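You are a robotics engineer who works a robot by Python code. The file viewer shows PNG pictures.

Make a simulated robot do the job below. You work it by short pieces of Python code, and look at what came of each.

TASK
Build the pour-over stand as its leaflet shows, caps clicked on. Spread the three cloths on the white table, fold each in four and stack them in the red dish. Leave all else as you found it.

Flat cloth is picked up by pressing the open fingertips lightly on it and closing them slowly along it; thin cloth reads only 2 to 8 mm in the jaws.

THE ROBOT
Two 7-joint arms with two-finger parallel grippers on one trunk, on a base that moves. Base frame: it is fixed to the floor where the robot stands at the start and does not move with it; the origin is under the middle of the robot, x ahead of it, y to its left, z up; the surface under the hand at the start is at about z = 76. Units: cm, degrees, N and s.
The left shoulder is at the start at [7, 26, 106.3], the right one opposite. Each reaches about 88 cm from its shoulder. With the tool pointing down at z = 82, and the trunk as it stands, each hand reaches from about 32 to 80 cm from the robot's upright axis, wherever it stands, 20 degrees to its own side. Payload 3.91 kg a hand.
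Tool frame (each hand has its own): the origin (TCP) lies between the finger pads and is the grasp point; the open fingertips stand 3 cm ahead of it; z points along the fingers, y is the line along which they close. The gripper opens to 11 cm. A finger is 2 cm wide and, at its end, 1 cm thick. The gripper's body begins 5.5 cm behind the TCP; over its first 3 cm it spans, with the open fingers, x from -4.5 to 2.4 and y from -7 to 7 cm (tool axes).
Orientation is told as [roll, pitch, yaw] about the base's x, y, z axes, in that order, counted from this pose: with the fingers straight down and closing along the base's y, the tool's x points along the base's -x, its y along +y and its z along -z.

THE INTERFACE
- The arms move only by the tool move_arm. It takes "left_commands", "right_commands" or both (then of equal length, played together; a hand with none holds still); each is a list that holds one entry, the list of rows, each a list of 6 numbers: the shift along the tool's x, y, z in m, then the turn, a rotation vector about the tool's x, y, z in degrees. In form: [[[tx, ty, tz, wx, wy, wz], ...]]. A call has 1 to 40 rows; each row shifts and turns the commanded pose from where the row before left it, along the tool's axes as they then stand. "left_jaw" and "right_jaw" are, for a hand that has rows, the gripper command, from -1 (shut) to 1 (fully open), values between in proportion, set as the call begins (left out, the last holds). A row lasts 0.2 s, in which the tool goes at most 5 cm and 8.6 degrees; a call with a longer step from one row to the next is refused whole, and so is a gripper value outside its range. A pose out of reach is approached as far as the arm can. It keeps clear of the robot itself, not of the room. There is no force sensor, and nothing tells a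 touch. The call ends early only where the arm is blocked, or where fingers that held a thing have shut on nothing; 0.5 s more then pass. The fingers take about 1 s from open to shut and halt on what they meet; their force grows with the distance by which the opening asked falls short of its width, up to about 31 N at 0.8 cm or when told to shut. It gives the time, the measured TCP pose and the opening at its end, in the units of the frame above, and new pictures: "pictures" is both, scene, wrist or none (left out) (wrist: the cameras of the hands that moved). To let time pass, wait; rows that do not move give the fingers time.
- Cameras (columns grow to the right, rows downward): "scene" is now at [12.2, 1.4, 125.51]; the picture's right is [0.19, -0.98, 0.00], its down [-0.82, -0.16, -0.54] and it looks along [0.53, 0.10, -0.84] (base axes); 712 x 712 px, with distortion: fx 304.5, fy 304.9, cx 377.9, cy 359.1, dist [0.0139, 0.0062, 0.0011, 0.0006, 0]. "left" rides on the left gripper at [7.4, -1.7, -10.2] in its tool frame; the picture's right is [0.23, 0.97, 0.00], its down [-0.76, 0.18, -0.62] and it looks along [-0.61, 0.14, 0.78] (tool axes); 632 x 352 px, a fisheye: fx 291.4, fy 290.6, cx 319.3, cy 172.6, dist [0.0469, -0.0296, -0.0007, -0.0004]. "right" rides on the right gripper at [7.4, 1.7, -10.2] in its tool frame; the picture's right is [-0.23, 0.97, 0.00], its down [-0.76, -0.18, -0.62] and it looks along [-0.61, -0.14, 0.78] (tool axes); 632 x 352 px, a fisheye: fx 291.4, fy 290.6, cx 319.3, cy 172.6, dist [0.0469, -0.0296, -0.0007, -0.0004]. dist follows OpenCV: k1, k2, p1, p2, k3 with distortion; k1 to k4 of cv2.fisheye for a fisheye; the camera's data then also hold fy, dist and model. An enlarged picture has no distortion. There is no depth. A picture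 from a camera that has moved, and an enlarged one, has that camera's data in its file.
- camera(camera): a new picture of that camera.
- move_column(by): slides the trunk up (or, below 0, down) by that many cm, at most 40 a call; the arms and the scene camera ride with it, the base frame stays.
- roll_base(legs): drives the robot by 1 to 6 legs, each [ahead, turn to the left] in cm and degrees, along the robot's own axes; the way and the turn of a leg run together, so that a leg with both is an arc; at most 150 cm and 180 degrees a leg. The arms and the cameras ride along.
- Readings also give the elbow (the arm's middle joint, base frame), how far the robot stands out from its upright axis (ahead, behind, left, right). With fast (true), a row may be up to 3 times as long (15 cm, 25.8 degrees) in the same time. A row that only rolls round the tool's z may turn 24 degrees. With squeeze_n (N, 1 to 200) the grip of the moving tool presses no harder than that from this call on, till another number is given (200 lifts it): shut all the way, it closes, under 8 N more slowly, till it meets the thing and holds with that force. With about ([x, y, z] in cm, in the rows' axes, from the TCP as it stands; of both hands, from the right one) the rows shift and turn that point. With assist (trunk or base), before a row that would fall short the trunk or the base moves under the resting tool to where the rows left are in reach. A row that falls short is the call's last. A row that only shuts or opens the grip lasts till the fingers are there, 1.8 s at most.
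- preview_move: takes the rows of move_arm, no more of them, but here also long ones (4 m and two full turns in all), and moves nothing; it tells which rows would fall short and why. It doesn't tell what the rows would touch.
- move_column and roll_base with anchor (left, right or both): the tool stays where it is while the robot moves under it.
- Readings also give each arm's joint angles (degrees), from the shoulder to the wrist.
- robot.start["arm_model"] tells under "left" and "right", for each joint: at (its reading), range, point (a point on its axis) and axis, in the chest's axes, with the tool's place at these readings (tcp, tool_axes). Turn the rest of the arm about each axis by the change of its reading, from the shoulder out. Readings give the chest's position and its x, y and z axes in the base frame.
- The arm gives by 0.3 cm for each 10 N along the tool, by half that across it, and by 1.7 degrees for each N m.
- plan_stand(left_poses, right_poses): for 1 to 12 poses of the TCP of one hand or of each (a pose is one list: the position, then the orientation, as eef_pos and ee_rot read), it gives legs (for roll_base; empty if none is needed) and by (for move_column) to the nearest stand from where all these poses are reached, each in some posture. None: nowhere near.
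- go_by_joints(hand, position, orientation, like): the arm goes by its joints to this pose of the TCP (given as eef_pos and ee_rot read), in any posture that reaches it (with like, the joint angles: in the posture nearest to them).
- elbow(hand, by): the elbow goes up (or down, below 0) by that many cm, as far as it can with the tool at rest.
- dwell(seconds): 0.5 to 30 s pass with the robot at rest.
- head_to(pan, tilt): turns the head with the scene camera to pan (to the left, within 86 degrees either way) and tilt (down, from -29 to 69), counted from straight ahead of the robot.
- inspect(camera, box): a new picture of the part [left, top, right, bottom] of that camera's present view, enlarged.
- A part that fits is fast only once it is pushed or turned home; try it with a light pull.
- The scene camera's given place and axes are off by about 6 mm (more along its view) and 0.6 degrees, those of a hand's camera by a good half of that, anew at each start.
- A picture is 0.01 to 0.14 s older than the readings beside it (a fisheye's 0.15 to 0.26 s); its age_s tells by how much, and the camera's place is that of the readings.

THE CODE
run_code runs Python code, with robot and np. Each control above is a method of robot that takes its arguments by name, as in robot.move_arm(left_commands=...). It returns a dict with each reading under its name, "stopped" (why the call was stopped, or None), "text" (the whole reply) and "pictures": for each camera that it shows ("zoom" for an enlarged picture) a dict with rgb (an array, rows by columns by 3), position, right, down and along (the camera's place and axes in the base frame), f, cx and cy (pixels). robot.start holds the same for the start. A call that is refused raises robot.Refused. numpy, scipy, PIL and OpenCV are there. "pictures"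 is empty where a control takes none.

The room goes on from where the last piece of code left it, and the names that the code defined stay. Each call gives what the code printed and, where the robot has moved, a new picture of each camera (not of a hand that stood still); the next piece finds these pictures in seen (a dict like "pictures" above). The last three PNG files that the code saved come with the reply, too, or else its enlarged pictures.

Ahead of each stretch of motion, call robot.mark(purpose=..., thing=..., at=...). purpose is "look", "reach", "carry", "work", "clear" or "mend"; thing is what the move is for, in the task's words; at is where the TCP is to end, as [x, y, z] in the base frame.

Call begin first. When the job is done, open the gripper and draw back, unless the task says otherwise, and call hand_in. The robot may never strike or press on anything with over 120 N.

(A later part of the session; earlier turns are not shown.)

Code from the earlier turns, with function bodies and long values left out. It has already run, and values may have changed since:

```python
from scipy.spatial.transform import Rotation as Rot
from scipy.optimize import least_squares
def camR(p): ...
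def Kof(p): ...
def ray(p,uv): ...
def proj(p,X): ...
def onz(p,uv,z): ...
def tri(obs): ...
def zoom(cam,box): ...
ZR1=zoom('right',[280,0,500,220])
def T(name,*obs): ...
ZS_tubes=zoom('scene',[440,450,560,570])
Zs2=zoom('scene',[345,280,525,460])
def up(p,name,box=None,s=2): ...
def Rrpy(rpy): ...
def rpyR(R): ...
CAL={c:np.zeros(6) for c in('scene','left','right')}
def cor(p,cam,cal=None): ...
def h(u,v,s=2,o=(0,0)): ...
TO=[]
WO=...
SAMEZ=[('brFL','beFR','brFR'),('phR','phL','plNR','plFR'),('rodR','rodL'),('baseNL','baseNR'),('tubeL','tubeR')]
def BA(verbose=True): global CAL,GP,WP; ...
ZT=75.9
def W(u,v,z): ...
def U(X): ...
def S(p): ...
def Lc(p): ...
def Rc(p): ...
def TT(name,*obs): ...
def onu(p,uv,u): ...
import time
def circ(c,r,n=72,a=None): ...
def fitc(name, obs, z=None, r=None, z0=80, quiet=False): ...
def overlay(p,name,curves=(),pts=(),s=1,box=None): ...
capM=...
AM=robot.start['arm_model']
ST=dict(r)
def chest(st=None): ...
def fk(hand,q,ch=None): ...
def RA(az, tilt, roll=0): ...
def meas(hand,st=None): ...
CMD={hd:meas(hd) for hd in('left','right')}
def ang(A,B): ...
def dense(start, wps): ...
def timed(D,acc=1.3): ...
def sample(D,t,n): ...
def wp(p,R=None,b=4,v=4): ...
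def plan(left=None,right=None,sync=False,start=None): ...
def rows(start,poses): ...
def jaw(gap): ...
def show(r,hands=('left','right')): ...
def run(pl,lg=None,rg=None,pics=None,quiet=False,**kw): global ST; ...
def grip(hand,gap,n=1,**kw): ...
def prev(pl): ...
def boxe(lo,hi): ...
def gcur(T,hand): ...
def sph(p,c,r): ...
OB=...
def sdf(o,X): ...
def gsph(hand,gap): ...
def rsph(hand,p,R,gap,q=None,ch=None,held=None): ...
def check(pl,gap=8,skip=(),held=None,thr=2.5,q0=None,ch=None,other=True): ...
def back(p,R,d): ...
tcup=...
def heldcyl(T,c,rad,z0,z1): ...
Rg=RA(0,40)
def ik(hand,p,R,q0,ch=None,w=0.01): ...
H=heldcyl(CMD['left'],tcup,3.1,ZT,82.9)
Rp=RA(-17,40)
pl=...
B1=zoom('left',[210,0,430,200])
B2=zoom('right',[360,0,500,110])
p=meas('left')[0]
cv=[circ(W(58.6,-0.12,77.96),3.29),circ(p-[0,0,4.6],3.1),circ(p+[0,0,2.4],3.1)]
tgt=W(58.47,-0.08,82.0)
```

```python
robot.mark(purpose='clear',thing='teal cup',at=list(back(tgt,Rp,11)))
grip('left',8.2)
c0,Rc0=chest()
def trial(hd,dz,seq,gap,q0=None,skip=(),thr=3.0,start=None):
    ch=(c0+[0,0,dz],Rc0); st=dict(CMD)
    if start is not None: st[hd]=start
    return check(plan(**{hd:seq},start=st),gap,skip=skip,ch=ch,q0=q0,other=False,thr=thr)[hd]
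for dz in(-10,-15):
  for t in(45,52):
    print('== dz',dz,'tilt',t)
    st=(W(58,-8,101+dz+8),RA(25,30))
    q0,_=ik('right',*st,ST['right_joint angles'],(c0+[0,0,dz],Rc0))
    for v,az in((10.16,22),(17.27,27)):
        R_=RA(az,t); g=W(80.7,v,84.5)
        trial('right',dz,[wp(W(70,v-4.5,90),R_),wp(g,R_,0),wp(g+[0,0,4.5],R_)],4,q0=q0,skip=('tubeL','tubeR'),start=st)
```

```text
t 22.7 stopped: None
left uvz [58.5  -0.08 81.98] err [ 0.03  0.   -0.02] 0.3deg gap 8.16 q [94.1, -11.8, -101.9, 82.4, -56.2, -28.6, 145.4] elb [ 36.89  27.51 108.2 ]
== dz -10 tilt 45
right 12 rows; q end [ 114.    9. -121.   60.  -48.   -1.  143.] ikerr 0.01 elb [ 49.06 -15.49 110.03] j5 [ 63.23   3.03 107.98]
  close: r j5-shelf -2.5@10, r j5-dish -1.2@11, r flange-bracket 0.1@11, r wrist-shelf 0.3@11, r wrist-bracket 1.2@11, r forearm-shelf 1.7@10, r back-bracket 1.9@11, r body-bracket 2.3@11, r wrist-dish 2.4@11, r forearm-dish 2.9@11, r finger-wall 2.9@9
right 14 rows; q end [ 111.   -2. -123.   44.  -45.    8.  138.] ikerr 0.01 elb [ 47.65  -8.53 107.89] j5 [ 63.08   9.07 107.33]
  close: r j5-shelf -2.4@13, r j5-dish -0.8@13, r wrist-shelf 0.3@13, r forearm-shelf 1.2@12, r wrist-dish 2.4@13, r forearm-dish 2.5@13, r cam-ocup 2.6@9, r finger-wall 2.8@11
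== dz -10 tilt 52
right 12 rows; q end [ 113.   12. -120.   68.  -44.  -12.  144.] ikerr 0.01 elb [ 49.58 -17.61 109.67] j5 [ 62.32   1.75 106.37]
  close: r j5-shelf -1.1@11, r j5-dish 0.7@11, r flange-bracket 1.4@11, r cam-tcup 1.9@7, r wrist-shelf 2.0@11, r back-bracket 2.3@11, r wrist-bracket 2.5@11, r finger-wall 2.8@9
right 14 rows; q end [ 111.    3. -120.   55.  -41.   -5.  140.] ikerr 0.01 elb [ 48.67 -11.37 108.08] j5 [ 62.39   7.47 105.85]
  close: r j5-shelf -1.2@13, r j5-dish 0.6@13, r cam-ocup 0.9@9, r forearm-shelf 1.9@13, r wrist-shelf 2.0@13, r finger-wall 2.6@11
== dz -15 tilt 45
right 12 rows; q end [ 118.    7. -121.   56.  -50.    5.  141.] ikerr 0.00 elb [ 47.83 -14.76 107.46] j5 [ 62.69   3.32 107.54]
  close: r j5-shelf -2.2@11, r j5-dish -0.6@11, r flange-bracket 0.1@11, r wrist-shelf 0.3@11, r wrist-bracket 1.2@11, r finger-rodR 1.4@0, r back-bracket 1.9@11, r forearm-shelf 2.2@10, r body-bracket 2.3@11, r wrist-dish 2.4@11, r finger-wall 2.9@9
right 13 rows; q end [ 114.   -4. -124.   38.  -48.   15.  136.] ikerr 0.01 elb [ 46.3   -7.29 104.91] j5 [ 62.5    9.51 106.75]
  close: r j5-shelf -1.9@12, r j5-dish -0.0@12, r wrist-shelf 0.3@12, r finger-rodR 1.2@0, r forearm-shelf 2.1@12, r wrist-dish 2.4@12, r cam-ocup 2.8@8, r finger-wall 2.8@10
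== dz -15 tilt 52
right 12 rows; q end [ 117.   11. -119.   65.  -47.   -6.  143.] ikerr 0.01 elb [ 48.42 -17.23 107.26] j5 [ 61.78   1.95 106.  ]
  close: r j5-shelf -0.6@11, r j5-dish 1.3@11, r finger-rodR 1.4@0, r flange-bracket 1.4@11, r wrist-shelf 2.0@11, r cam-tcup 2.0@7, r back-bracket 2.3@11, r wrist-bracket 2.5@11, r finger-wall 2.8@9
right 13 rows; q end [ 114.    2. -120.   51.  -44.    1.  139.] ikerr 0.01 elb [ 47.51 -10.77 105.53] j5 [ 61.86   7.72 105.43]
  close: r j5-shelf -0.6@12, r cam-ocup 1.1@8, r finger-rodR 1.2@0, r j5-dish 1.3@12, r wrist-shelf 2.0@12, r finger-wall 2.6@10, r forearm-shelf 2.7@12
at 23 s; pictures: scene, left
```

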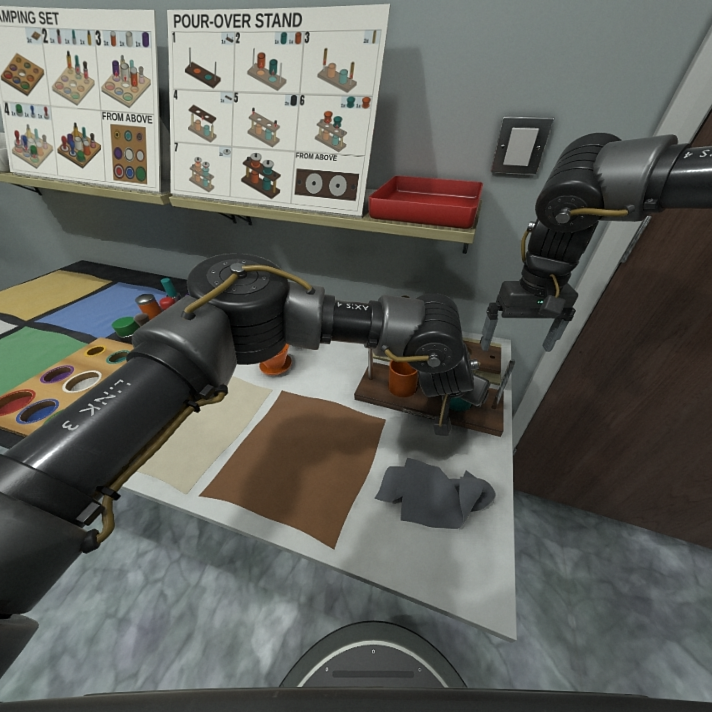

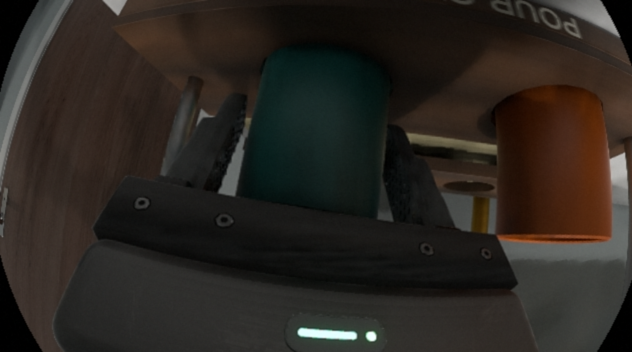

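```python
def nullvec(hd,q,ch=None):
    a,B,_=fk(hd,q,ch); J=[]
    for i in range(7):
        a2,B2,_=fk(hd,q+np.eye(7)[i]*.05,ch); J.append(np.r_[a2-a,Rot.from_matrix(B2@B.T).as_rotvec()*30]/.05)
    return np.linalg.svd(np.array(J).T)[2][-1]
def selfmotion(hd,p,R,q,ch=None,step=8,n=25):
    q,e=ik(hd,p,R,q,ch); rg=np.array(AM[hd]['range']); out=[q]
    for sg in(1,-1):
        qq=q.copy(); d=nullvec(hd,q,ch)*sg
        for k in range(n):
            v=nullvec(hd,qq,ch); d=v*np.sign(v@d); q2=qq+d*step
            if (q2<rg[:,0]+3).any() or (q2>rg[:,1]-3).any(): break
            qq,e=ik(hd,p,R,q2,ch); out=out+[qq] if sg>0 else [qq]+out
    return out
def clear(hd,p,R,gap,q,ch=None,skip=(),n=3):
    X,r,N=rsph(hd,p,R,gap,q,ch); Xu=U(X); L=[]
    for k,o in OB.items():
        if k in skip: continue
        d=sdf(o,Xu)-r; L.append((round(float(d.min()),1),N[d.argmin()],k))
    return sorted(L)[:n]
for dz in(0,-10):
  for t in(50,62):
    ch=(c0+[0,0,dz],Rc0); p=W(80.7,10.16,88.5); R_=RA(22,t); print('==',dz,t)
    for q in selfmotion('right',p,R_,[105,8,-125,60,-42,-5,144],ch)[::3]:
        pts=fk('right',q,ch)[2]; print(np.round(q),'elb',np.round(U(pts[3])),'j5',np.round(U(pts[4])),clear('right',p,R_,4,q,ch,('tubeR','tubeL','wall'),2))
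```

```text
== 0 50
[ 55.  -1. -15.  70. -15. -74.  26.] elb [ 45. -12.  87.] j5 [63. -1. 97.] [(-0.9, 'elbow', 'grey'), (-0.3, 'forearm', 'rodR')]
[ 57.   3. -19.  69. -29. -71.  44.] elb [ 47. -14.  88.] j5 [64. -2. 98.] [(-0.9, 'forearm', 'rodR'), (1.3, 'flange', 'bracket')]
[ 61.   7. -27.  67. -41. -67.  61.] elb [ 48. -16.  91.] j5 [ 65.  -3. 100.] [(0.7, 'forearm', 'rodR'), (1.3, 'flange', 'bracket')]
[ 67.  12. -38.  65. -49. -60.  78.] elb [ 50. -18.  94.] j5 [ 66.  -3. 102.] [(1.3, 'flange', 'bracket'), (1.7, 'j5', 'shelf')]
[ 74.  15. -53.  63. -53. -51.  93.] elb [ 51. -19.  98.] j5 [ 66.  -2. 104.] [(0.7, 'j5', 'shelf'), (1.3, 'flange', 'bracket')]
[ 81.  17. -69.  63. -53. -42. 106.] elb [ 52. -20. 101.] j5 [ 66.  -1. 106.] [(-0.3, 'j5', 'shelf'), (1.3, 'flange', 'bracket')]
[ 88.  17. -86.  64. -50. -33. 118.] elb [ 52. -20. 105.] j5 [ 65.  -0. 106.] [(-1.5, 'j5', 'shelf'), (0.2, 'j5', 'dish')]
[  96.   16. -103.   65.  -45.  -25.  130.] elb [ 52. -19. 109.] j5 [ 64.   1. 107.] [(-2.3, 'j5', 'shelf'), (-0.5, 'j5', 'dish')]
[ 103.   13. -120.   67.  -39.  -18.  141.] elb [ 51. -17. 113.] j5 [ 64.   2. 107.] [(-2.3, 'j5', 'shelf'), (-0.5, 'j5', 'dish')]
[ 109.    8. -136.   69.  -31.  -12.  153.] elb [ 50. -15. 116.] j5 [ 63.   2. 107.] [(-1.9, 'j5', 'shelf'), (-0.1, 'j5', 'dish')]
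== 0 62
[ 48.  -2. -17.  77.   4. -62.  11.] elb [ 43. -12.  83.] j5 [60.  0. 93.] [(-4.2, 'elbow', 'grey'), (0.2, 'elbow', 'table')]
[ 50.   5. -25.  77.  -7. -62.  29.] elb [ 45. -15.  84.] j5 [61. -1. 94.] [(-1.2, 'forearm', 'rodR'), (-0.7, 'elbow', 'grey')]
[ 55.  11. -34.  76. -17. -61.  48.] elb [ 47. -18.  87.] j5 [62. -3. 95.] [(-2.4, 'forearm', 'rodR'), (3.2, 'elbow', 'grey')]
[ 60.  16. -45.  75. -25. -57.  66.] elb [ 49. -21.  90.] j5 [63. -4. 97.] [(-0.3, 'forearm', 'rodR'), (3.7, 'back', 'bracket')]
[ 68.  20. -58.  75. -30. -53.  83.] elb [ 50. -22.  94.] j5 [63. -4. 99.] [(2.3, 'forearm', 'rodR'), (3.7, 'back', 'bracket')]
[ 76.  22. -73.  74. -33. -48.  98.] elb [ 52. -23.  98.] j5 [ 63.  -3. 101.] [(3.7, 'back', 'bracket'), (4.3, 'j5', 'shelf')]
[ 85.  22. -89.  74. -33. -43. 113.] elb [ 52. -23. 103.] j5 [ 63.  -2. 102.] [(3.2, 'j5', 'shelf'), (3.7, 'back', 'bracket')]
[  94.   20. -106.   75.  -31.  -38.  126.] elb [ 52. -22. 108.] j5 [ 63.  -1. 103.] [(2.1, 'j5', 'shelf'), (3.7, 'back', 'bracket')]
[ 101.   16. -122.   75.  -27.  -33.  140.] elb [ 52. -19. 112.] j5 [ 62.  -0. 103.] [(1.4, 'j5', 'shelf'), (3.6, 'j5', 'dish')]
[ 108.   10. -139.   76.  -22.  -29.  153.] elb [ 51. -16. 116.] j5 [ 62.   1. 104.] [(1.2, 'j5', 'shelf'), (3.3, 'j5', 'dish')]
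== -10 50
[ 121.    5. -144.   69.  -29.   -0.  160.] elb [ 47. -14. 114.] j5 [ 62.   2. 106.] [(-0.5, 'j5', 'shelf'), (1.3, 'flange', 'bracket')]
[ 116.   10. -128.   67.  -40.   -6.  149.] elb [ 49. -16. 111.] j5 [ 62.   2. 106.] [(-1.2, 'j5', 'shelf'), (0.7, 'j5', 'dish')]
[ 110.   13. -112.   65.  -49.  -13.  138.] elb [ 50. -18. 108.] j5 [ 63.   2. 107.] [(-1.8, 'j5', 'shelf'), (0.0, 'j5', 'dish')]
[103.  15. -95.  62. -57. -22. 128.] elb [ 51. -19. 104.] j5 [ 64.   1. 107.] [(-2.1, 'j5', 'shelf'), (-0.2, 'j5', 'dish')]
[ 96.  15. -78.  60. -62. -32. 118.] elb [ 52. -19. 101.] j5 [ 65.  -0. 106.] [(-1.6, 'j5', 'shelf'), (0.1, 'j5', 'dish')]
[ 89.  14. -61.  59. -66. -43. 108.] elb [ 52. -18.  97.] j5 [ 66.  -1. 106.] [(-0.3, 'j5', 'shelf'), (1.3, 'flange', 'bracket')]
[ 83.  12. -44.  59. -67. -54.  96.] elb [ 52. -17.  94.] j5 [ 67.  -2. 104.] [(0.6, 'j5', 'shelf'), (1.3, 'flange', 'bracket')]
[ 77.   8. -29.  60. -64. -65.  84.] elb [ 51. -15.  90.] j5 [ 67.  -3. 102.] [(0.6, 'forearm', 'rodR'), (1.3, 'flange', 'bracket')]
[ 72.   4. -18.  62. -57. -74.  68.] elb [ 50. -13.  87.] j5 [ 67.  -3. 100.] [(-2.1, 'forearm', 'rodR'), (1.3, 'flange', 'bracket')]
[ 67.   0. -11.  66. -44. -80.  51.] elb [ 49. -12.  85.] j5 [66. -2. 98.] [(-2.5, 'forearm', 'rodR'), (-1.6, 'elbow', 'grey')]
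== -10 62
[ 58.   0. -16.  78. -11. -73.  24.] elb [ 46. -12.  79.] j5 [61. -1. 92.] [(-4.5, 'elbow', 'grey'), (-4.3, 'elbow', 'table')]
[ 60.   5. -20.  77. -25. -71.  42.] elb [ 48. -14.  80.] j5 [63. -2. 94.] [(-2.7, 'forearm', 'rodR'), (-2.1, 'elbow', 'table')]
[ 65.   9. -27.  76. -37. -68.  60.] elb [ 49. -17.  83.] j5 [64. -4. 96.] [(-3.2, 'forearm', 'rodR'), (1.2, 'elbow', 'grey')]
[ 70.  14. -38.  74. -45. -62.  78.] elb [ 51. -19.  86.] j5 [64. -4. 98.] [(-1.4, 'forearm', 'rodR'), (3.7, 'back', 'bracket')]
[ 77.  18. -52.  73. -49. -55.  93.] elb [ 52. -21.  90.] j5 [ 64.  -3. 100.] [(1.2, 'forearm', 'rodR'), (3.7, 'back', 'bracket')]
[ 85.  20. -68.  73. -50. -48. 107.] elb [ 52. -22.  95.] j5 [ 64.  -3. 101.] [(3.7, 'back', 'bracket'), (3.7, 'forearm', 'rodR')]
[ 94.  21. -84.  74. -47. -40. 119.] elb [ 52. -22.  99.] j5 [ 63.  -2. 102.] [(2.6, 'j5', 'shelf'), (3.7, 'back', 'bracket')]
[ 103.   20. -102.   75.  -43.  -33.  131.] elb [ 52. -22. 104.] j5 [ 62.  -1. 103.] [(2.0, 'j5', 'shelf'), (3.7, 'back', 'bracket')]
[ 111.   16. -118.   76.  -37.  -27.  143.] elb [ 50. -20. 108.] j5 [ 61.   0. 103.] [(1.9, 'j5', 'shelf'), (3.7, 'back', 'bracket')]
[ 118.   11. -135.   77.  -29.  -21.  154.] elb [ 49. -17. 112.] j5 [ 61.   1. 103.] [(2.1, 'j5', 'shelf'), (3.7, 'back', 'bracket')]
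at 23 s; pictures: none, as the robot has not moved
```

```python
rg=np.array(AM['right']['range'])
def marg(hd,q): 
    rg=np.array(AM[hd]['range']); return np.minimum(q-rg[:,0],rg[:,1]-q).min()
t=63
for nm,v in(('rodR',-7.6),('rodL',19.32)):
  for az in(0,10,20,30,40):
    for z in(101,86.6):
        p=W(58.6,v,z);R_=RA(az,t)
        q,e=ik('right',p,R_,[101,16,-122,75,-27,-33,140]); 
        print(nm,az,z,np.round(q),'e%.1f'%e,'m%.0f'%marg('right',q),'elb',np.round(U(fk('right',q)[2][3])),clear('right',p,R_,3,q,None,(nm,),2))
Zh=zoom('scene',[365,425,505,565])
```

```text
rodR 0 101 [110.  49. -92. 129. -81. -43. 170.] e10.7 m2 elb [ 47. -40. 115.] [(12.1, 'finger', 'shelf'), (13.5, 'back', 'dish')]
rodR 0 86.6 [ 71.  46. -79. 128. -81. -77. 169.] e8.1 m3 elb [ 48. -38.  98.] [(1.2, 'cam', 'grey'), (2.2, 'finger', 'tcup')]
rodR 10 101 [108.  49. -88. 133. -83. -42. 170.] e6.9 m1 elb [ 47. -40. 115.] [(12.0, 'finger', 'shelf'), (13.9, 'finger', 'dish')]
rodR 10 86.6 [ 73.  46. -79. 132. -82. -73. 167.] e4.7 m2 elb [ 48. -39.  99.] [(1.2, 'cam', 'grey'), (1.9, 'finger', 'tcup')]
rodR 20 101 [107.  50. -85. 138. -82. -42. 168.] e3.3 m2 elb [ 47. -41. 114.] [(11.9, 'finger', 'shelf'), (13.9, 'finger', 'dish')]
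rodR 20 86.6 [ 116.   32. -143.  137.  -38.  -72.  170.] e0.6 m2 elb [ 49. -31. 119.] [(1.2, 'cam', 'grey'), (1.6, 'finger', 'tcup')]
rodR 30 101 [ 132.   48. -123.  140.  -51.  -43.  160.] e0.0 m4 elb [ 43. -41. 124.] [(12.0, 'finger', 'shelf'), (14.0, 'finger', 'dish')]
rodR 30 86.6 [ 103.   54. -129.  136.   -5.  -62.  111.] e0.0 m8 elb [ 46. -44. 110.] [(1.3, 'finger', 'tcup'), (2.3, 'cam', 'grey')]
rodR 40 101 [ 131.   57. -124.  137.  -35.  -34.  136.] e0.0 m7 elb [ 41. -46. 120.] [(12.2, 'finger', 'shelf'), (14.2, 'finger', 'dish')]
rodR 40 86.6 [ 105.   58. -134.  134.    4.  -47.   98.] e0.0 m10 elb [ 44. -46. 110.] [(1.2, 'finger', 'tcup'), (4.1, 'cam', 'grey')]
rodL 0 101 [ 110.  -15. -100.   58.  -82.  -34.  169.] e10.2 m2 elb [ 43.  -1. 118.] [(8.4, 'finger', 'shelf'), (10.6, 'finger', 'dish')]
rodL 0 86.6 [ 77.  -8. -83.  69. -81. -81. 171.] e7.3 m1 elb [47. -4. 98.] [(2.2, 'finger', 'ocup'), (6.3, 'cam', 'table')]
rodL 10 101 [106.  -1. -91.  83. -82. -44. 170.] e7.5 m2 elb [ 48.  -8. 117.] [(8.2, 'finger', 'shelf'), (10.4, 'finger', 'dish')]
rodL 10 86.6 [ 81.  -0. -87.  85. -81. -73. 171.] e5.1 m1 elb [ 49.  -8. 101.] [(2.2, 'finger', 'ocup'), (5.4, 'cam', 'grey')]
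rodL 20 101 [105.   4. -89.  95. -82. -46. 170.] e4.1 m2 elb [ 49. -12. 116.] [(8.1, 'finger', 'shelf'), (10.0, 'back', 'dish')]
rodL 20 86.6 [ 84.   3. -90.  95. -80. -69. 170.] e2.2 m2 elb [ 50. -11. 102.] [(2.2, 'finger', 'ocup'), (3.3, 'cam', 'grey')]
rodL 30 101 [103.   8. -85. 103. -83. -48. 169.] e0.8 m1 elb [ 50. -14. 115.] [(7.8, 'back', 'shelf'), (9.0, 'back', 'dish')]
rodL 30 86.6 [  95.    5. -105.  104.  -66.  -61.  169.] e0.0 m3 elb [ 51. -12. 109.] [(1.8, 'cam', 'grey'), (2.2, 'finger', 'ocup')]
rodL 40 101 [ 119.   11. -109.  109.  -51.  -39.  163.] e0.0 m9 elb [ 48. -17. 123.] [(6.8, 'back', 'shelf'), (8.0, 'back', 'dish')]
rodL 40 86.6 [ 102.   10. -118.  108.  -35.  -55.  150.] e0.0 m22 elb [ 51. -15. 113.] [(1.6, 'cam', 'grey'), (2.3, 'finger', 'ocup')]
at 23 s; pictures: 077_zoom.png
```

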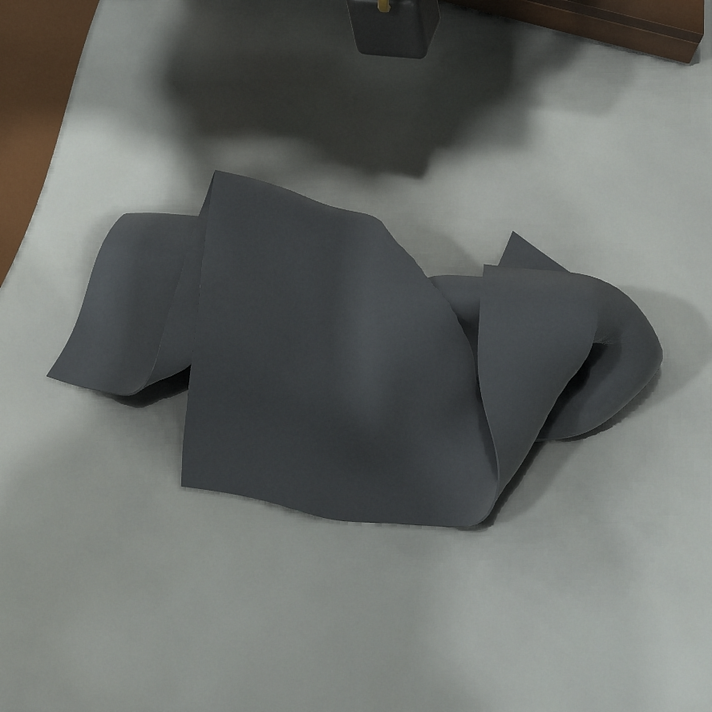

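```python
def delay(pl,hd,n):
    pl=dict(pl); L=[CMD[hd]]*n+pl[hd]
    while len(L)>1 and np.allclose(L[-1][0],L[-2][0]) and np.allclose(L[-1][1],L[-2][1]): L=L[:-1]
    pl[hd]=L; m=max(len(x) for x in pl.values())
    return {k:x+[x[-1]]*(m-len(x)) for k,x in pl.items()}
TT_=64
Rt=RA(24,TT_); g=W(80.66,10.18,85.5)
pl=plan(left=[wp(back(tgt,Rp,12),Rp,4),wp(W(50,22,97),RA(-35,40),8),wp(W(52,37,97),RA(-68,40))],
        right=[wp(W(65.5,-5,97),RA(20,25),3),wp(W(71,4.5,94),RA(24,60),3),wp(back(g,Rt,7)+[0,0,.7],Rt)])
pl=delay(pl,'right',5)
check(pl,{'left':10,'right':6}); print(prev(pl))
q=check(plan(right=[wp(g,Rt,0),wp(g+[0,0,4],Rt)],start={'right':pl['right'][-1]}),4.2,other=False)
```

```text
left 18 rows; q end [105.  40. -94.  84. -62.  35.  62.] ikerr 0.01 elb [ 20.99  56.76 114.27] j5 [ 42.86  49.15 117.77]
right 18 rows; q end [ 106.   22. -124.   94.  -28.  -44.  144.] ikerr 0.01 elb [ 51.53 -23.54 114.34] j5 [ 57.75  -3.5  103.95]
  arms apart (6.3, 0, 'back', 'finger')
  close: r cam-tcup 0.7@17, l finger-rodR 1.0@0, l finger-ocup 1.9@0, l finger-tcup 1.9@0, l finger-base 2.2@0
every row is in reach
right 6 rows; q end [ 103.   16. -126.   77.  -23.  -33.  140.] ikerr 0.01 elb [ 51.67 -19.76 113.06] j5 [ 62.14  -1.08 103.58]
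  close: r cam-tcup 0.9@0, r finger-tubeR 1.0@2, r j5-shelf 1.8@5, r finger-tubeL 2.2@3
at 23 s; pictures: scene
```

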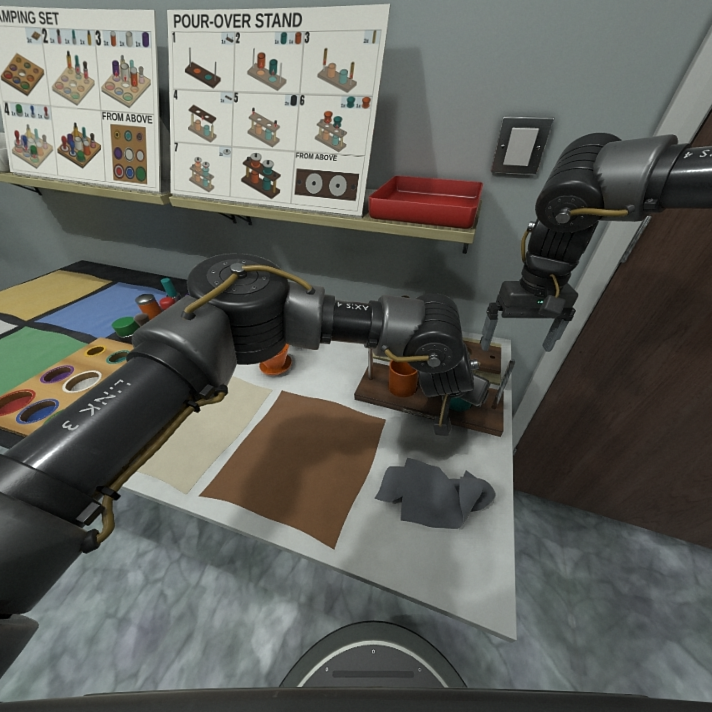

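```python
pl=plan(left=[wp(back(tgt,Rp,12),Rp,4),wp(W(50,22,97),RA(-35,40),8),wp(W(52,37,97),RA(-68,40))],
        right=[wp(W(65.5,-5,97),RA(20,25),3),wp(W(71,4.5,94.5),RA(24,60),3),wp(back(g,Rt,6)+[0,0,2.4],Rt)])
pl=delay(pl,'right',5)
robot.mark(purpose='reach',thing='right tube',at=list(g))
run(pl,rg=4.6)
C1=zoom('right',[230,0,430,190]); C2=zoom('left',[200,60,440,220]); C3=zoom('scene',[375,330,495,450])
cvs=[circ(WP['tubeR'],1.12),circ(WP['tubeL'],1.12),circ([*WP['tubeR'][:2],76.9],1.12),circ([*WP['tubeL'][:2],76.9],1.12),circ(capM[:3],1.08),circ(WP['rodL'],.3),circ(WP['rodR'],.3),circ(W(58.64,11.86,84.5),3.1),circ(W(58.5,-.1,84.5),3.1)]
overlay(Rc(C1),'o1.png',cvs);overlay(Lc(C2),'o2.png',cvs);overlay(S(C3),'o3.png',cvs)
```

```text
t 27.0 stopped: None
left uvz [51.94 37.01 97.03] err [-0.06  0.01  0.03] 0.2deg gap 8.16 q [105.7, 40.0, -94.5, 83.8, -61.7, 35.4, 62.1] elb [ 20.96  56.8  114.4 ]
right uvz [75.77  8.   90.56] err [0.03 0.02 0.03] 0.2deg gap 4.59 q [104.7, 22.8, -120.4, 91.8, -29.5, -42.5, 140.8] elb [ 51.56 -23.95 113.9 ]
at 27 s; pictures: scene, right, left, o1.png, o2.png, o3.png
```

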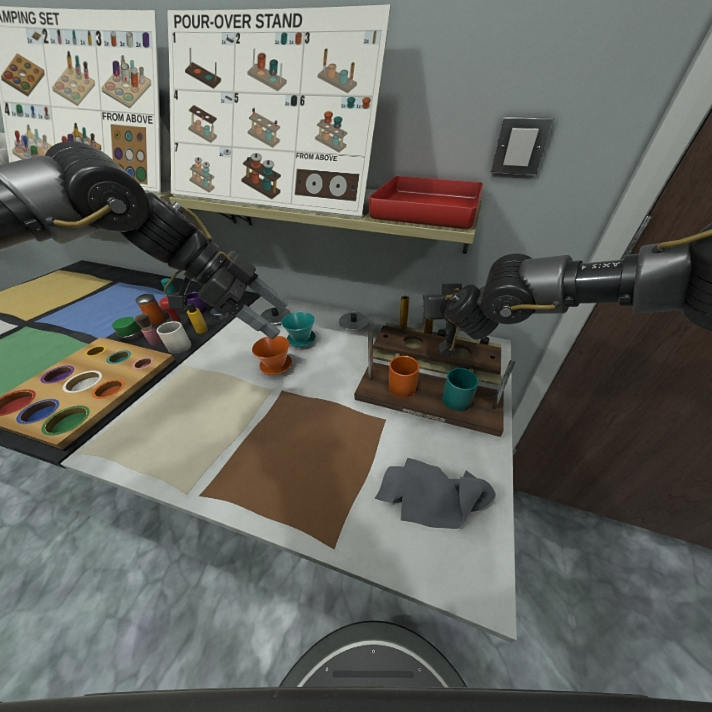

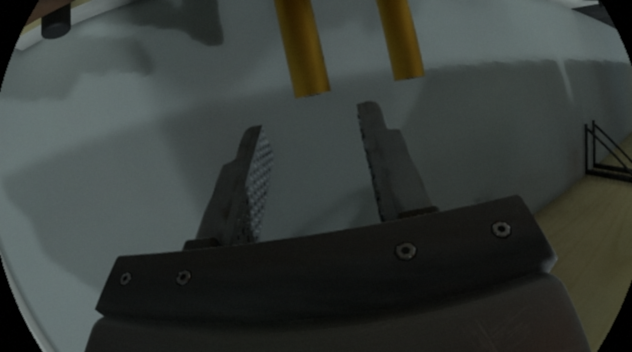

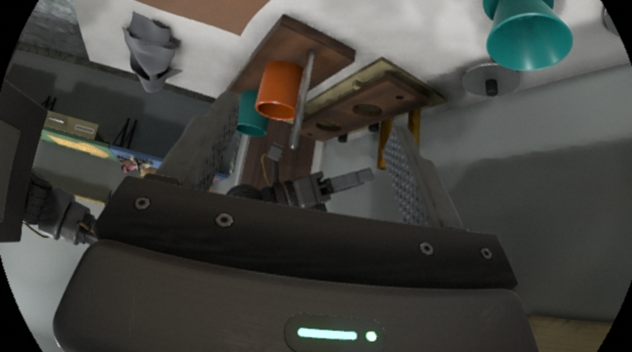

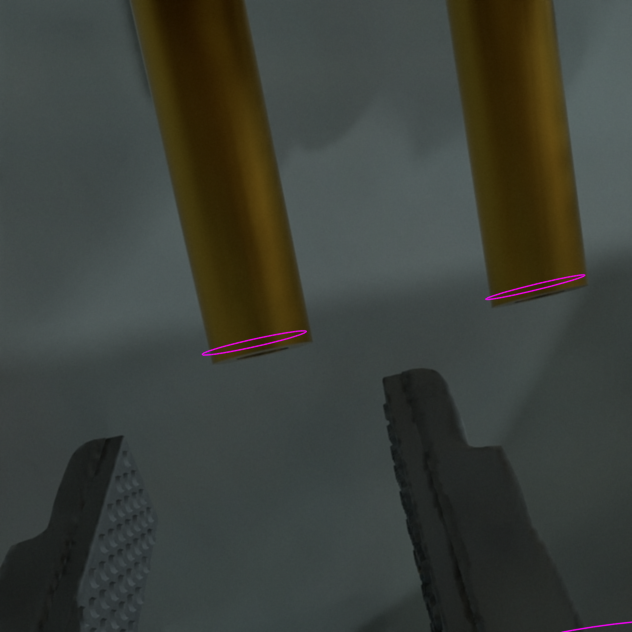

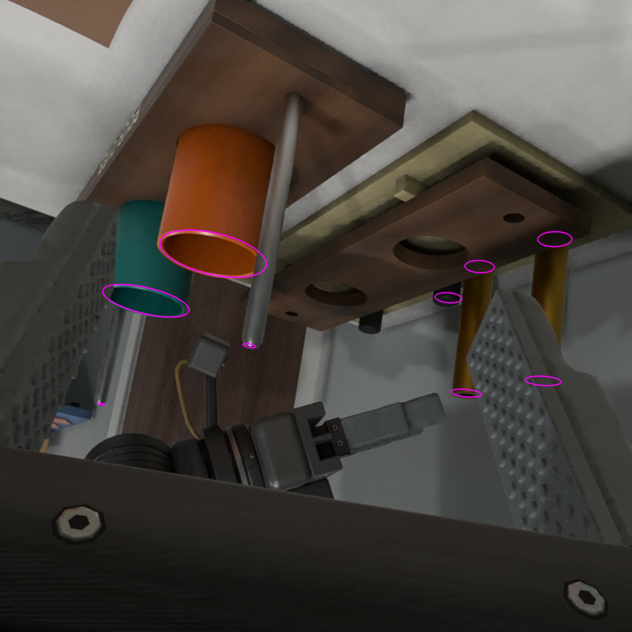

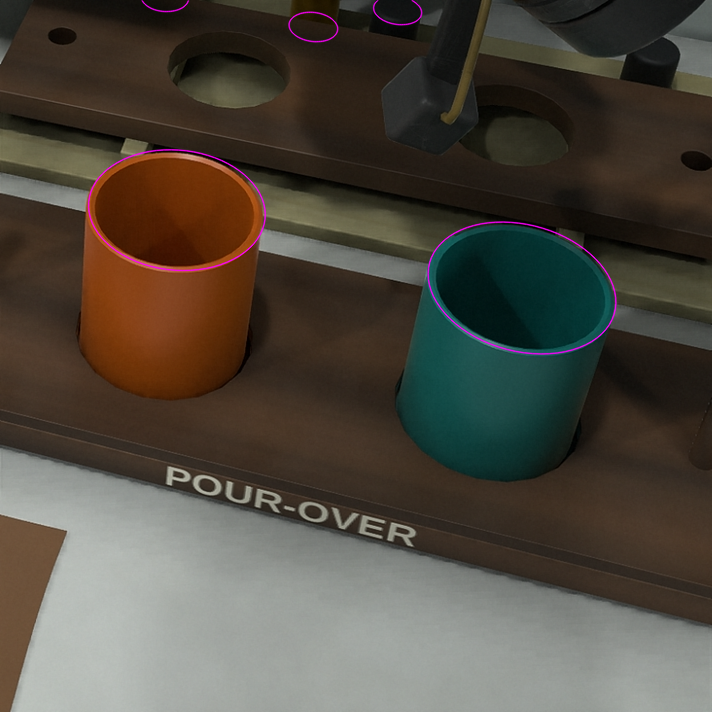

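```python
D1=zoom('left',[225,105,305,185]); D2=zoom('left',[305,95,400,180]); D3=zoom('right',[0,0,130,90])
for n in('rodL','rodR'): print(n,proj(Lc(D1),WP[n]))
for n in('tubeR','phR','phL'): print(n,proj(Lc(D2),WP[n]))
```

```text
rodL [534.69 346.94]
rodR [ 70.76 530.15]
tubeR [500.74 520.02]
phR [ 33.98 305.34]
phL [625.92  45.61]
at 27 s; pictures: 085_zoom.png, 086_zoom.png, 087_zoom.png
```

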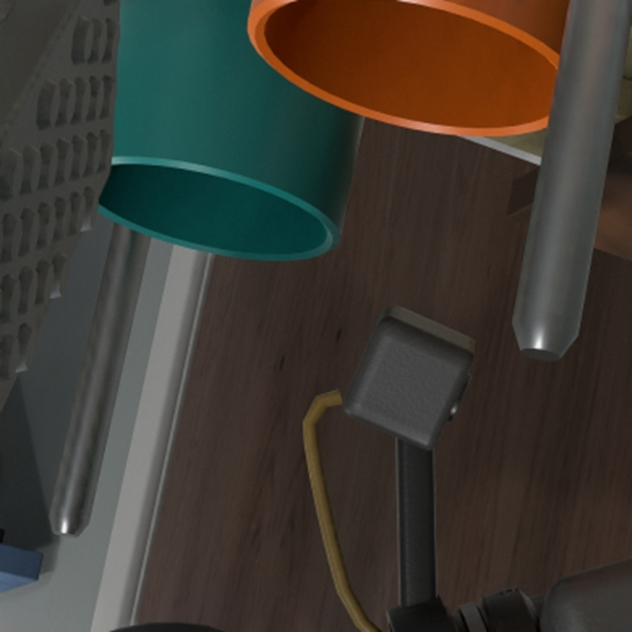

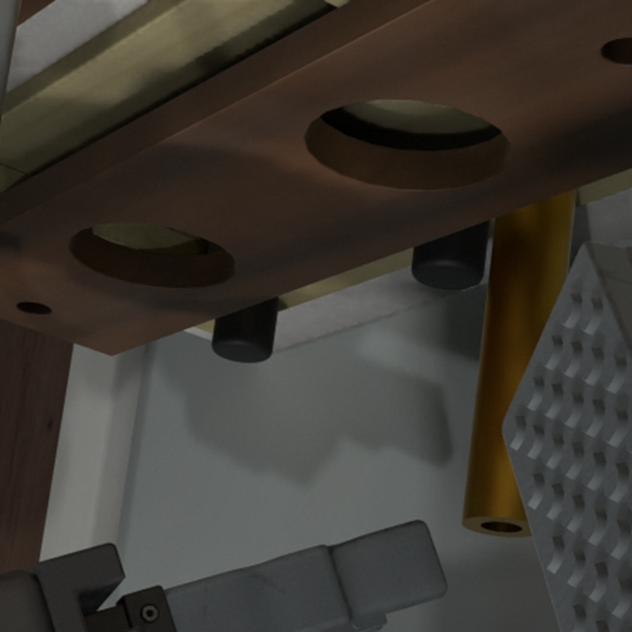

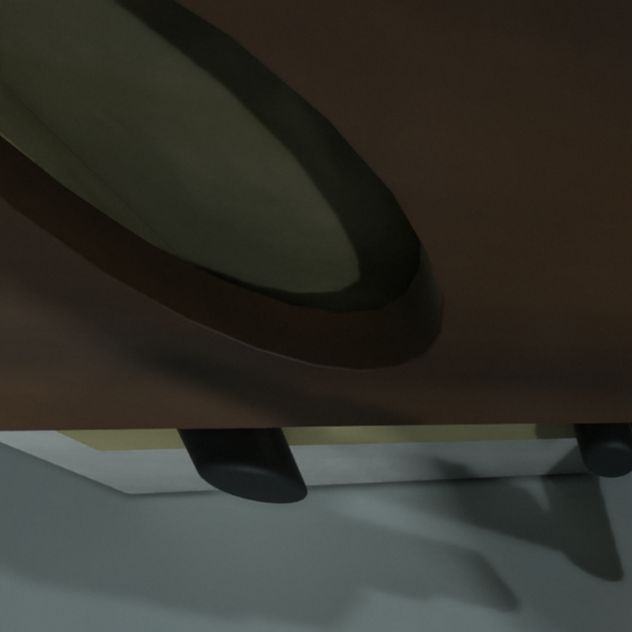

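```python
WO['rodL'].append(('left',D1,(540,354))); WO['rodR'].append(('left',D1,(67,532)))
WO['tubeR']+=[('left',D2,(501,526)),('right',C1,(263,352))]; WO['tubeL'].append(('right',C1,(540,296)))
WO['phR'].append(('left',D2,(34,308))); WO['phL'].append(('left',C2,(514,218))); WO['plFR'].append(('left',D2,(113,354)))
WO['plNL'].append(('left',C2,(487,172))); WO['brFR'].append(('left',C2,(108,47))); WO['tabFR'].append(('right',D3,(130,493))); WO['trayFR'].append(('right',D3,(103,450)))
WO['plNR']=WO['plNR'][1:]
WO['capR']=[('left',D2,(242,350)),('right',D3,(254,483)),('right',ZR1,(142,591)),('scene',C3,(652,51))]
WO['capM']=[('left',D2,(448,274)),('right',D3,(611,463)),('scene',ZS_tubes,(443,383)),('scene',Zs2,(384,206))]
SAMEZ.append(('capR','capM'))
def vkey(c,p): return (c,)+tuple(np.round(p['position'],1))
def cor(p,cam,cal=None,pe=None):
    e=(cal or CAL)[cam]+(PE if pe is None else pe).get(vkey(cam,p),0); R=camR(p); q=dict(p)
    q['position']=np.array(p['position'])+R.T@e[:3]
    R2=Rot.from_rotvec(np.radians(e[3:])).as_matrix()@R
    q['right'],q['down'],q['along']=R2; return q
PE={}
def BA(verbose=True):
    global CAL,WP,GP,PE
    names=list(WO); keys=sorted({vkey(c,p) for n in names for c,p,uv in WO[n]}); nk=len(keys)
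    x0=np.r_[CAL['scene'],CAL['left'],CAL['right'],GP,np.zeros(6*nk),np.concatenate([tri([(cor(p,c),uv) for c,p,uv in WO[n]])[0] for n in names])]
    sig=lambda p: max(0.8,p['f']*0.001)
    def f(x,show=False):
        cal={'scene':x[:6],'left':x[6:12],'right':x[12:18]}; a,b,xs,zs,wx,zt=x[18:24]; E=x[24:24+6*nk].reshape(-1,6); pe=dict(zip(keys,E)); Wp=dict(zip(names,x[24+6*nk:].reshape(-1,3)))
        r=[x[:3]/[.4,.4,.7],x[3:6]/.45,x[6:9]/.25,x[9:12]/.25,x[12:15]/.25,x[15:18]/.25,[(zt-3)/.1,(wx-.9)/.2],(E/[.06,.06,.06,.07,.07,.07]).ravel()]
        cache={}
        def cc(p,c,own):
            k=(id(p),own)
            if k not in cache: cache[k]=cor(p,c,cal,{} if own else pe)
            return cache[k]
        for c,p,uv,(t,R),k,sx,sy in TO:
            q={'a':[xs,sy*a,zs],'b':[xs,sy*b,zs],'t':[sx*wx,sy*5.5,zt]}[k]
            e=(proj(cc(p,c,c!='scene'),t+R@np.array(q))-uv)/sig(p)/(2.5 if k=='t' else 1)/(1.5 if c=='scene' else 1); r.append(e)
        for n in names:
            for c,p,uv in WO[n]:
                e=(proj(cc(p,c,False),Wp[n])-uv)/sig(p)/(2.5 if n[:3]=='cap' else 1); r.append(e)
                if show and np.abs(e).max()>2: print(n,c,e)
        for g_ in SAMEZ:
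            z=np.array([Wp[n][2] for n in g_]); r.append((z-z.mean())/.05)
        return np.concatenate(r)
    s=least_squares(f,x0,loss='soft_l1',f_scale=2,max_nfev=12); x=s.x
    sd=np.sqrt(np.diag(np.linalg.inv(s.jac.T@s.jac)))
    CAL={'scene':x[:6],'left':x[6:12],'right':x[12:18]}; GP=x[18:24]; PE=dict(zip(keys,x[24:24+6*nk].reshape(-1,6))); WP=dict(zip(names,x[24+6*nk:].reshape(-1,3)))
    if verbose:
        f(x,True); print('rms',np.sqrt(np.mean(s.fun**2)))
        for i,c in enumerate(CAL): print(c,CAL[c],sd[6*i:6*i+6])
        for k in keys: print(k[0],PE[k])
        for i,n in enumerate(names): print(n,U(WP[n]),sd[24+6*nk+3*i:27+6*nk+3*i])
t0=time.time();BA();print(time.time()-t0)
```

```text
plNR scene [0.4  4.79]
plNL left [-0.83  2.75]
rms 0.5986776054774384
scene [ 0.32  0.34 -0.85 -0.02 -0.12  0.48] [0.11 0.12 0.09 0.1  0.1  0.06]
left [ 0.24  0.39 -0.47  0.09  0.16 -0.16] [0.02 0.05 0.05 0.09 0.08 0.07]
right [ 0.21 -0.14  0.48  0.09 -0.14 -0.46] [0.02 0.06 0.05 0.13 0.1  0.08]
left [-0.03 -0.01 -0.02 -0.01  0.03 -0.01]
left [ 0.09  0.04  0.02  0.03 -0.01  0.  ]
left [-0.01 -0.02  0.06 -0.02 -0.    0.01]
right [ 0.04  0.05 -0.03  0.04 -0.03 -0.02]
right [-0.03 -0.08 -0.04 -0.03  0.03 -0.01]
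scene [-0.01  0.    0.01 -0.   -0.01  0.01]
scene [ 0.01  0.   -0.01  0.    0.01  0.  ]
brFL [50.82 38.16 76.09] [0.07 0.05 0.09]
beFR [50.4  40.2  75.98] [0.07 0.05 0.09]
brFR [50.32 13.18 76.05] [0.05 0.04 0.08]
rodR [58.64 -7.57 91.44] [0.06 0.04 0.08]
rodL [58.65 19.39 91.5 ] [0.05 0.04 0.06]
phR [73.79 -6.67 79.14] [0.07 0.06 0.09]
phL [73.69 20.32 79.15] [0.07 0.05 0.08]
baseNL [53.24 21.36 78.07] [0.07 0.05 0.09]
baseNR [53.12 -9.49 78.1 ] [0.07 0.06 0.1 ]
tabFR [ 86.75 -11.93  75.92] [0.12 0.11 0.13]
plNR [68.9  -8.65 79.08] [0.07 0.06 0.1 ]
plFR [78.31 -8.66 79.11] [0.08 0.07 0.09]
trayFR [82.92 -9.19 76.72] [0.11 0.09 0.12]
tubeL [80.65 17.33 87.24] [0.1  0.05 0.08]
tubeR [80.66 10.29 87.24] [0.07 0.05 0.08]
greyC [44.01 -3.68 76.02] [0.07 0.05 0.1 ]
plNL [69.31 22.36 79.07] [0.08 0.06 0.08]
capR [81.16 -4.79 78.84] [0.12 0.11 0.11]
capM [80.81  6.56 78.84] [0.15 0.09 0.11]
2.9715332984924316
at 27 s; pictures: none, as the robot has not moved
```

```python
ZT=75.97
g=W(80.66,10.29,85.5)
pl=plan(right=[wp(back(g,Rt,1.5)+[0,0,1.2],Rt,1.5,3),wp(g,Rt,v=2)])
check(pl,4.6)
run(pl)
grip('right',0,squeeze_n=25)
Tg=meas('right')
robot.mark(purpose='carry',thing='right tube',at=list(W(58.64,-7.57,86.8)))
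run(plan(right=[wp(g+[0,0,3.6],Rt,v=2)]))
E1=zoom('left',[350,95,440,185]); E2=zoom('right',[200,0,440,60])
p=meas('right')[0]; cvs=[circ(p+[0,0,1.74],1.12),circ(p+[0,0,-8.7],1.12)]
overlay(Lc(E1),'o1.png',cvs);overlay(Rc(E2),'o2.png',cvs)
```

```text
right 5 rows; q end [  97.   17. -123.   75.  -20.  -35.  134.] ikerr 0.00 elb [ 52.13 -19.85 109.4 ] j5 [62.45 -1.36 99.43]
  arms apart (27.8, 1, 'finger', 'body')
  close: r finger-tubeR 1.1@4, r finger-tubeL 1.9@4, r cam-plate 2.1@4, r cam-tcup 2.2@0, r finger-wall 2.4@4
t 28.4 stopped: None
right uvz [80.63 10.32 85.46] err [-0.03  0.03 -0.04] 0.2deg gap 4.59 q [97.5, 16.9, -123.3, 74.9, -19.5, -35.7, 134.0] elb [ 52.17 -19.88 109.3 ]
t 29.8 stopped: None
right uvz [80.67 10.35 85.52] err [0.01 0.06 0.02] 0.1deg gap 2.01 q [97.5, 16.9, -123.2, 74.8, -19.7, -35.5, 133.9] elb [ 52.17 -19.88 109.3 ]
t 30.8 stopped: None
right uvz [80.68 10.27 89.06] err [ 0.02 -0.02 -0.04] 0.1deg gap 2.01 q [100.9, 17.6, -121.6, 76.5, -23.7, -34.3, 135.5] elb [ 51.91 -20.39 111.7 ]
at 31 s; pictures: scene, right, o1.png, o2.png
```

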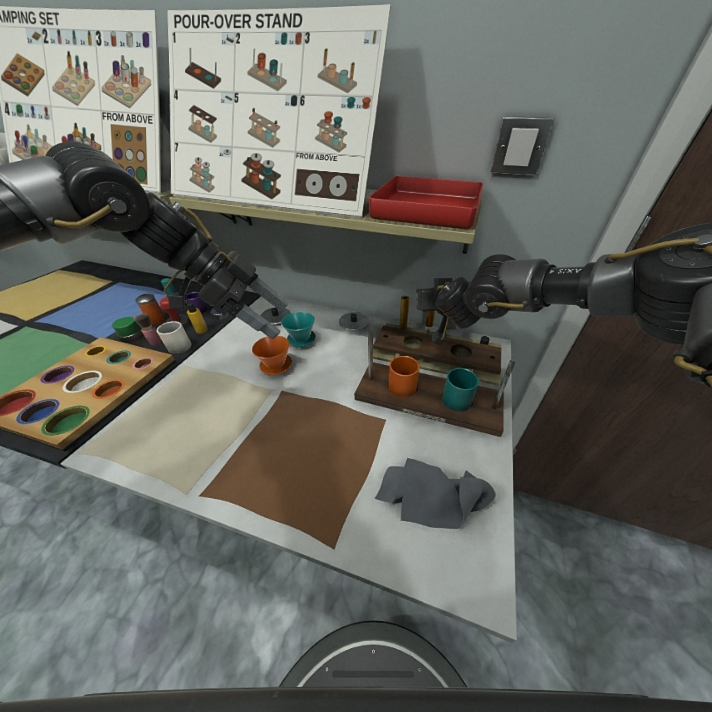

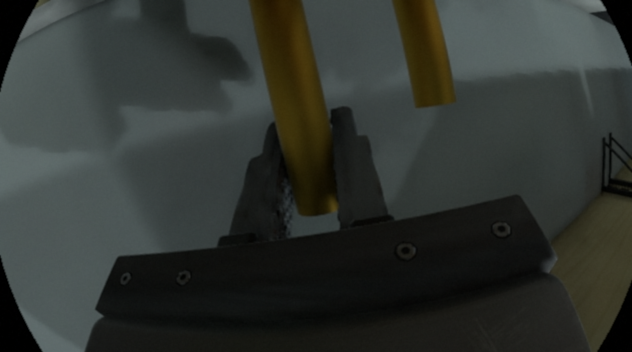

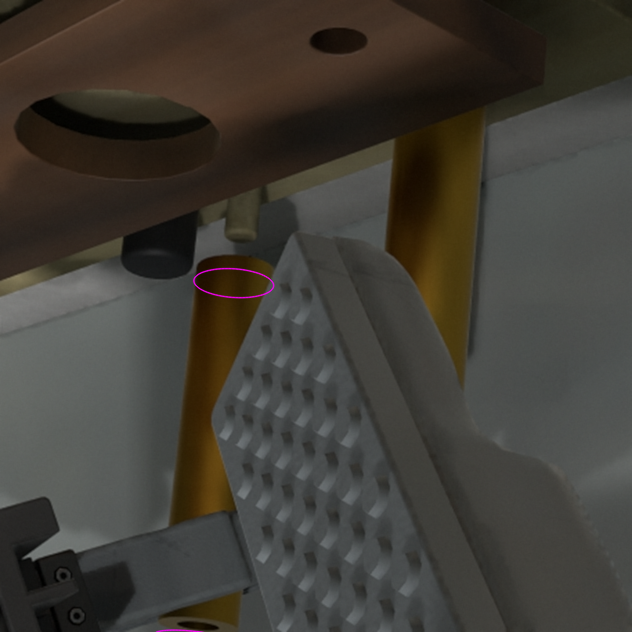

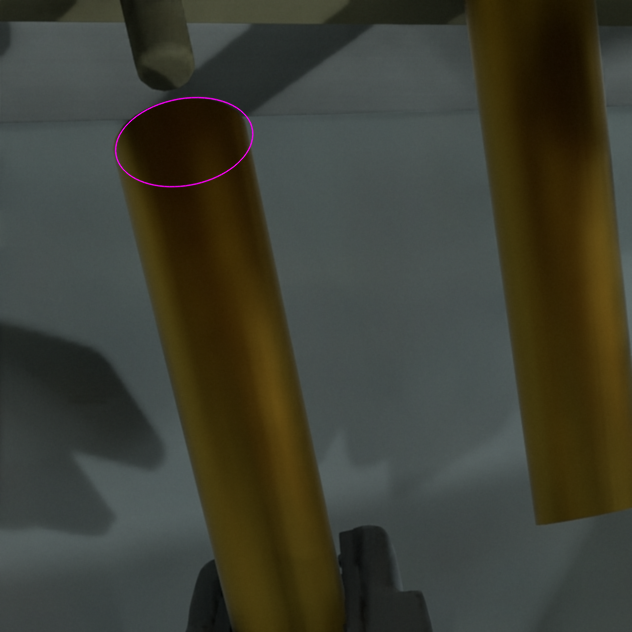

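```python
print(proj(Lc(E1),WP['phL']))
del OB['tubeR']; OB['pegR']=('cyl',(80.66,10.29),.45,76.8,79.3)
H=heldcyl((g,Rt),g,1.12,76.7,87.24)
Rr=RA(48,TT_); above=W(58.64,-7.57,101.5)
pl=plan(right=[wp(W(79.5,9.7,90.3),Rt,1.5,2.5),wp(W(70,2.5,95.5),RA(30,TT_),5),wp(above+[0,0,1.8]+W(1.5,1,0),Rr,2,3),wp(above,Rr,v=1.5)])
Q=check(pl,2.1,held=H); print(prev(pl))
check(plan(right=[wp(above-[0,0,14.6],Rr)],start={'right':pl['right'][-1]}),3.6,q0=Q['right'],skip=('rodR',),other=False)
```

```text
[334.75  40.11]
right 12 rows; q end [ 128.   63. -121.  134.  -29.  -25.  122.] ikerr 0.01 elb [ 39.84 -48.79 117.17] j5 [ 45.55 -26.25 114.47]
  arms apart (27.9, 0, 'finger', 'body')
  close: r held-rodR 1.4@11, r held-pegR 1.7@0, r back-bracket 1.9@1, r held-plate 2.2@0, r j5-shelf 2.3@0, r cam-rodR 2.5@5
every row is in reach
right 7 rows; q end [  99.   64. -124.  131.    0.  -35.   91.] ikerr 0.00 elb [ 42.39 -48.42 107.56] j5 [ 46.75 -27.46  98.1 ]
  close: r finger-tcup 1.1@6
at 31 s; pictures: scene
```

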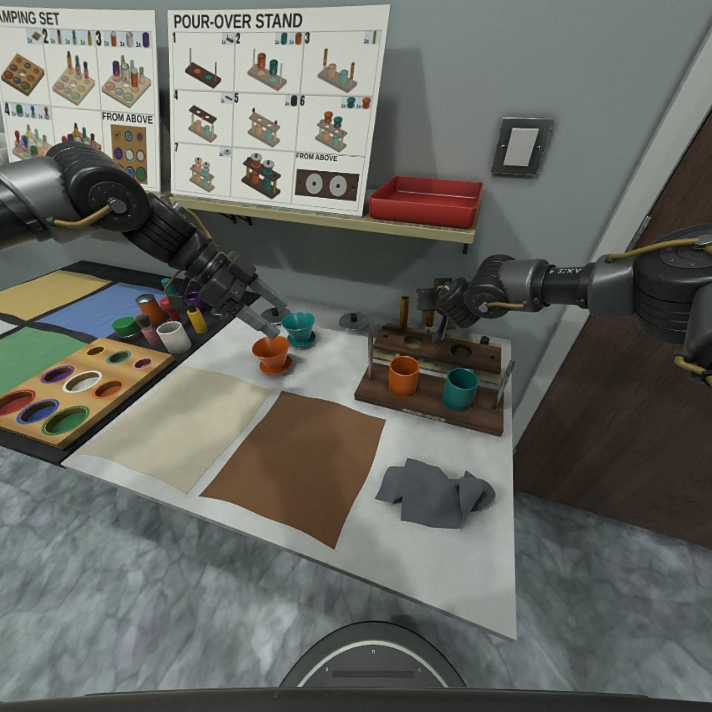

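```python
run(pl)
def zat(cam,X,half):
    p=cor(robot.camera(camera=cam)['pictures'][cam],cam); u,v=proj(p,X); Hh,Ww=p['rgb'].shape[:2]
    v0=np.clip(v-half,0,Hh-2*half); u0=np.clip(u-half,0,Ww-2*half)
    return zoom(cam,[u0,v0,u0+2*half,v0+2*half])
F1=zat('left',WP['rodR']+[0,0,1],30); F2=zoom('right',[190,0,370,20])
p=meas('right')[0]; cvs=[circ(p+[0,0,1.74],1.12),circ(p+[0,0,-8.7],1.12),circ(WP['rodR'],.3)]
overlay(Lc(F1),'o1.png',cvs);overlay(Rc(F2),'o2.png',cvs)
```

```text
t 33.6 stopped: None
right uvz [ 58.57  -7.62 101.48] err [-0.07 -0.05 -0.02] 0.3deg gap 2.01 q [127.8, 62.8, -120.3, 134.7, -29.8, -25.5, 122.4] elb [ 39.8  -48.77 117.1 ]
at 34 s; pictures: scene, right, o1.png, o2.png
```

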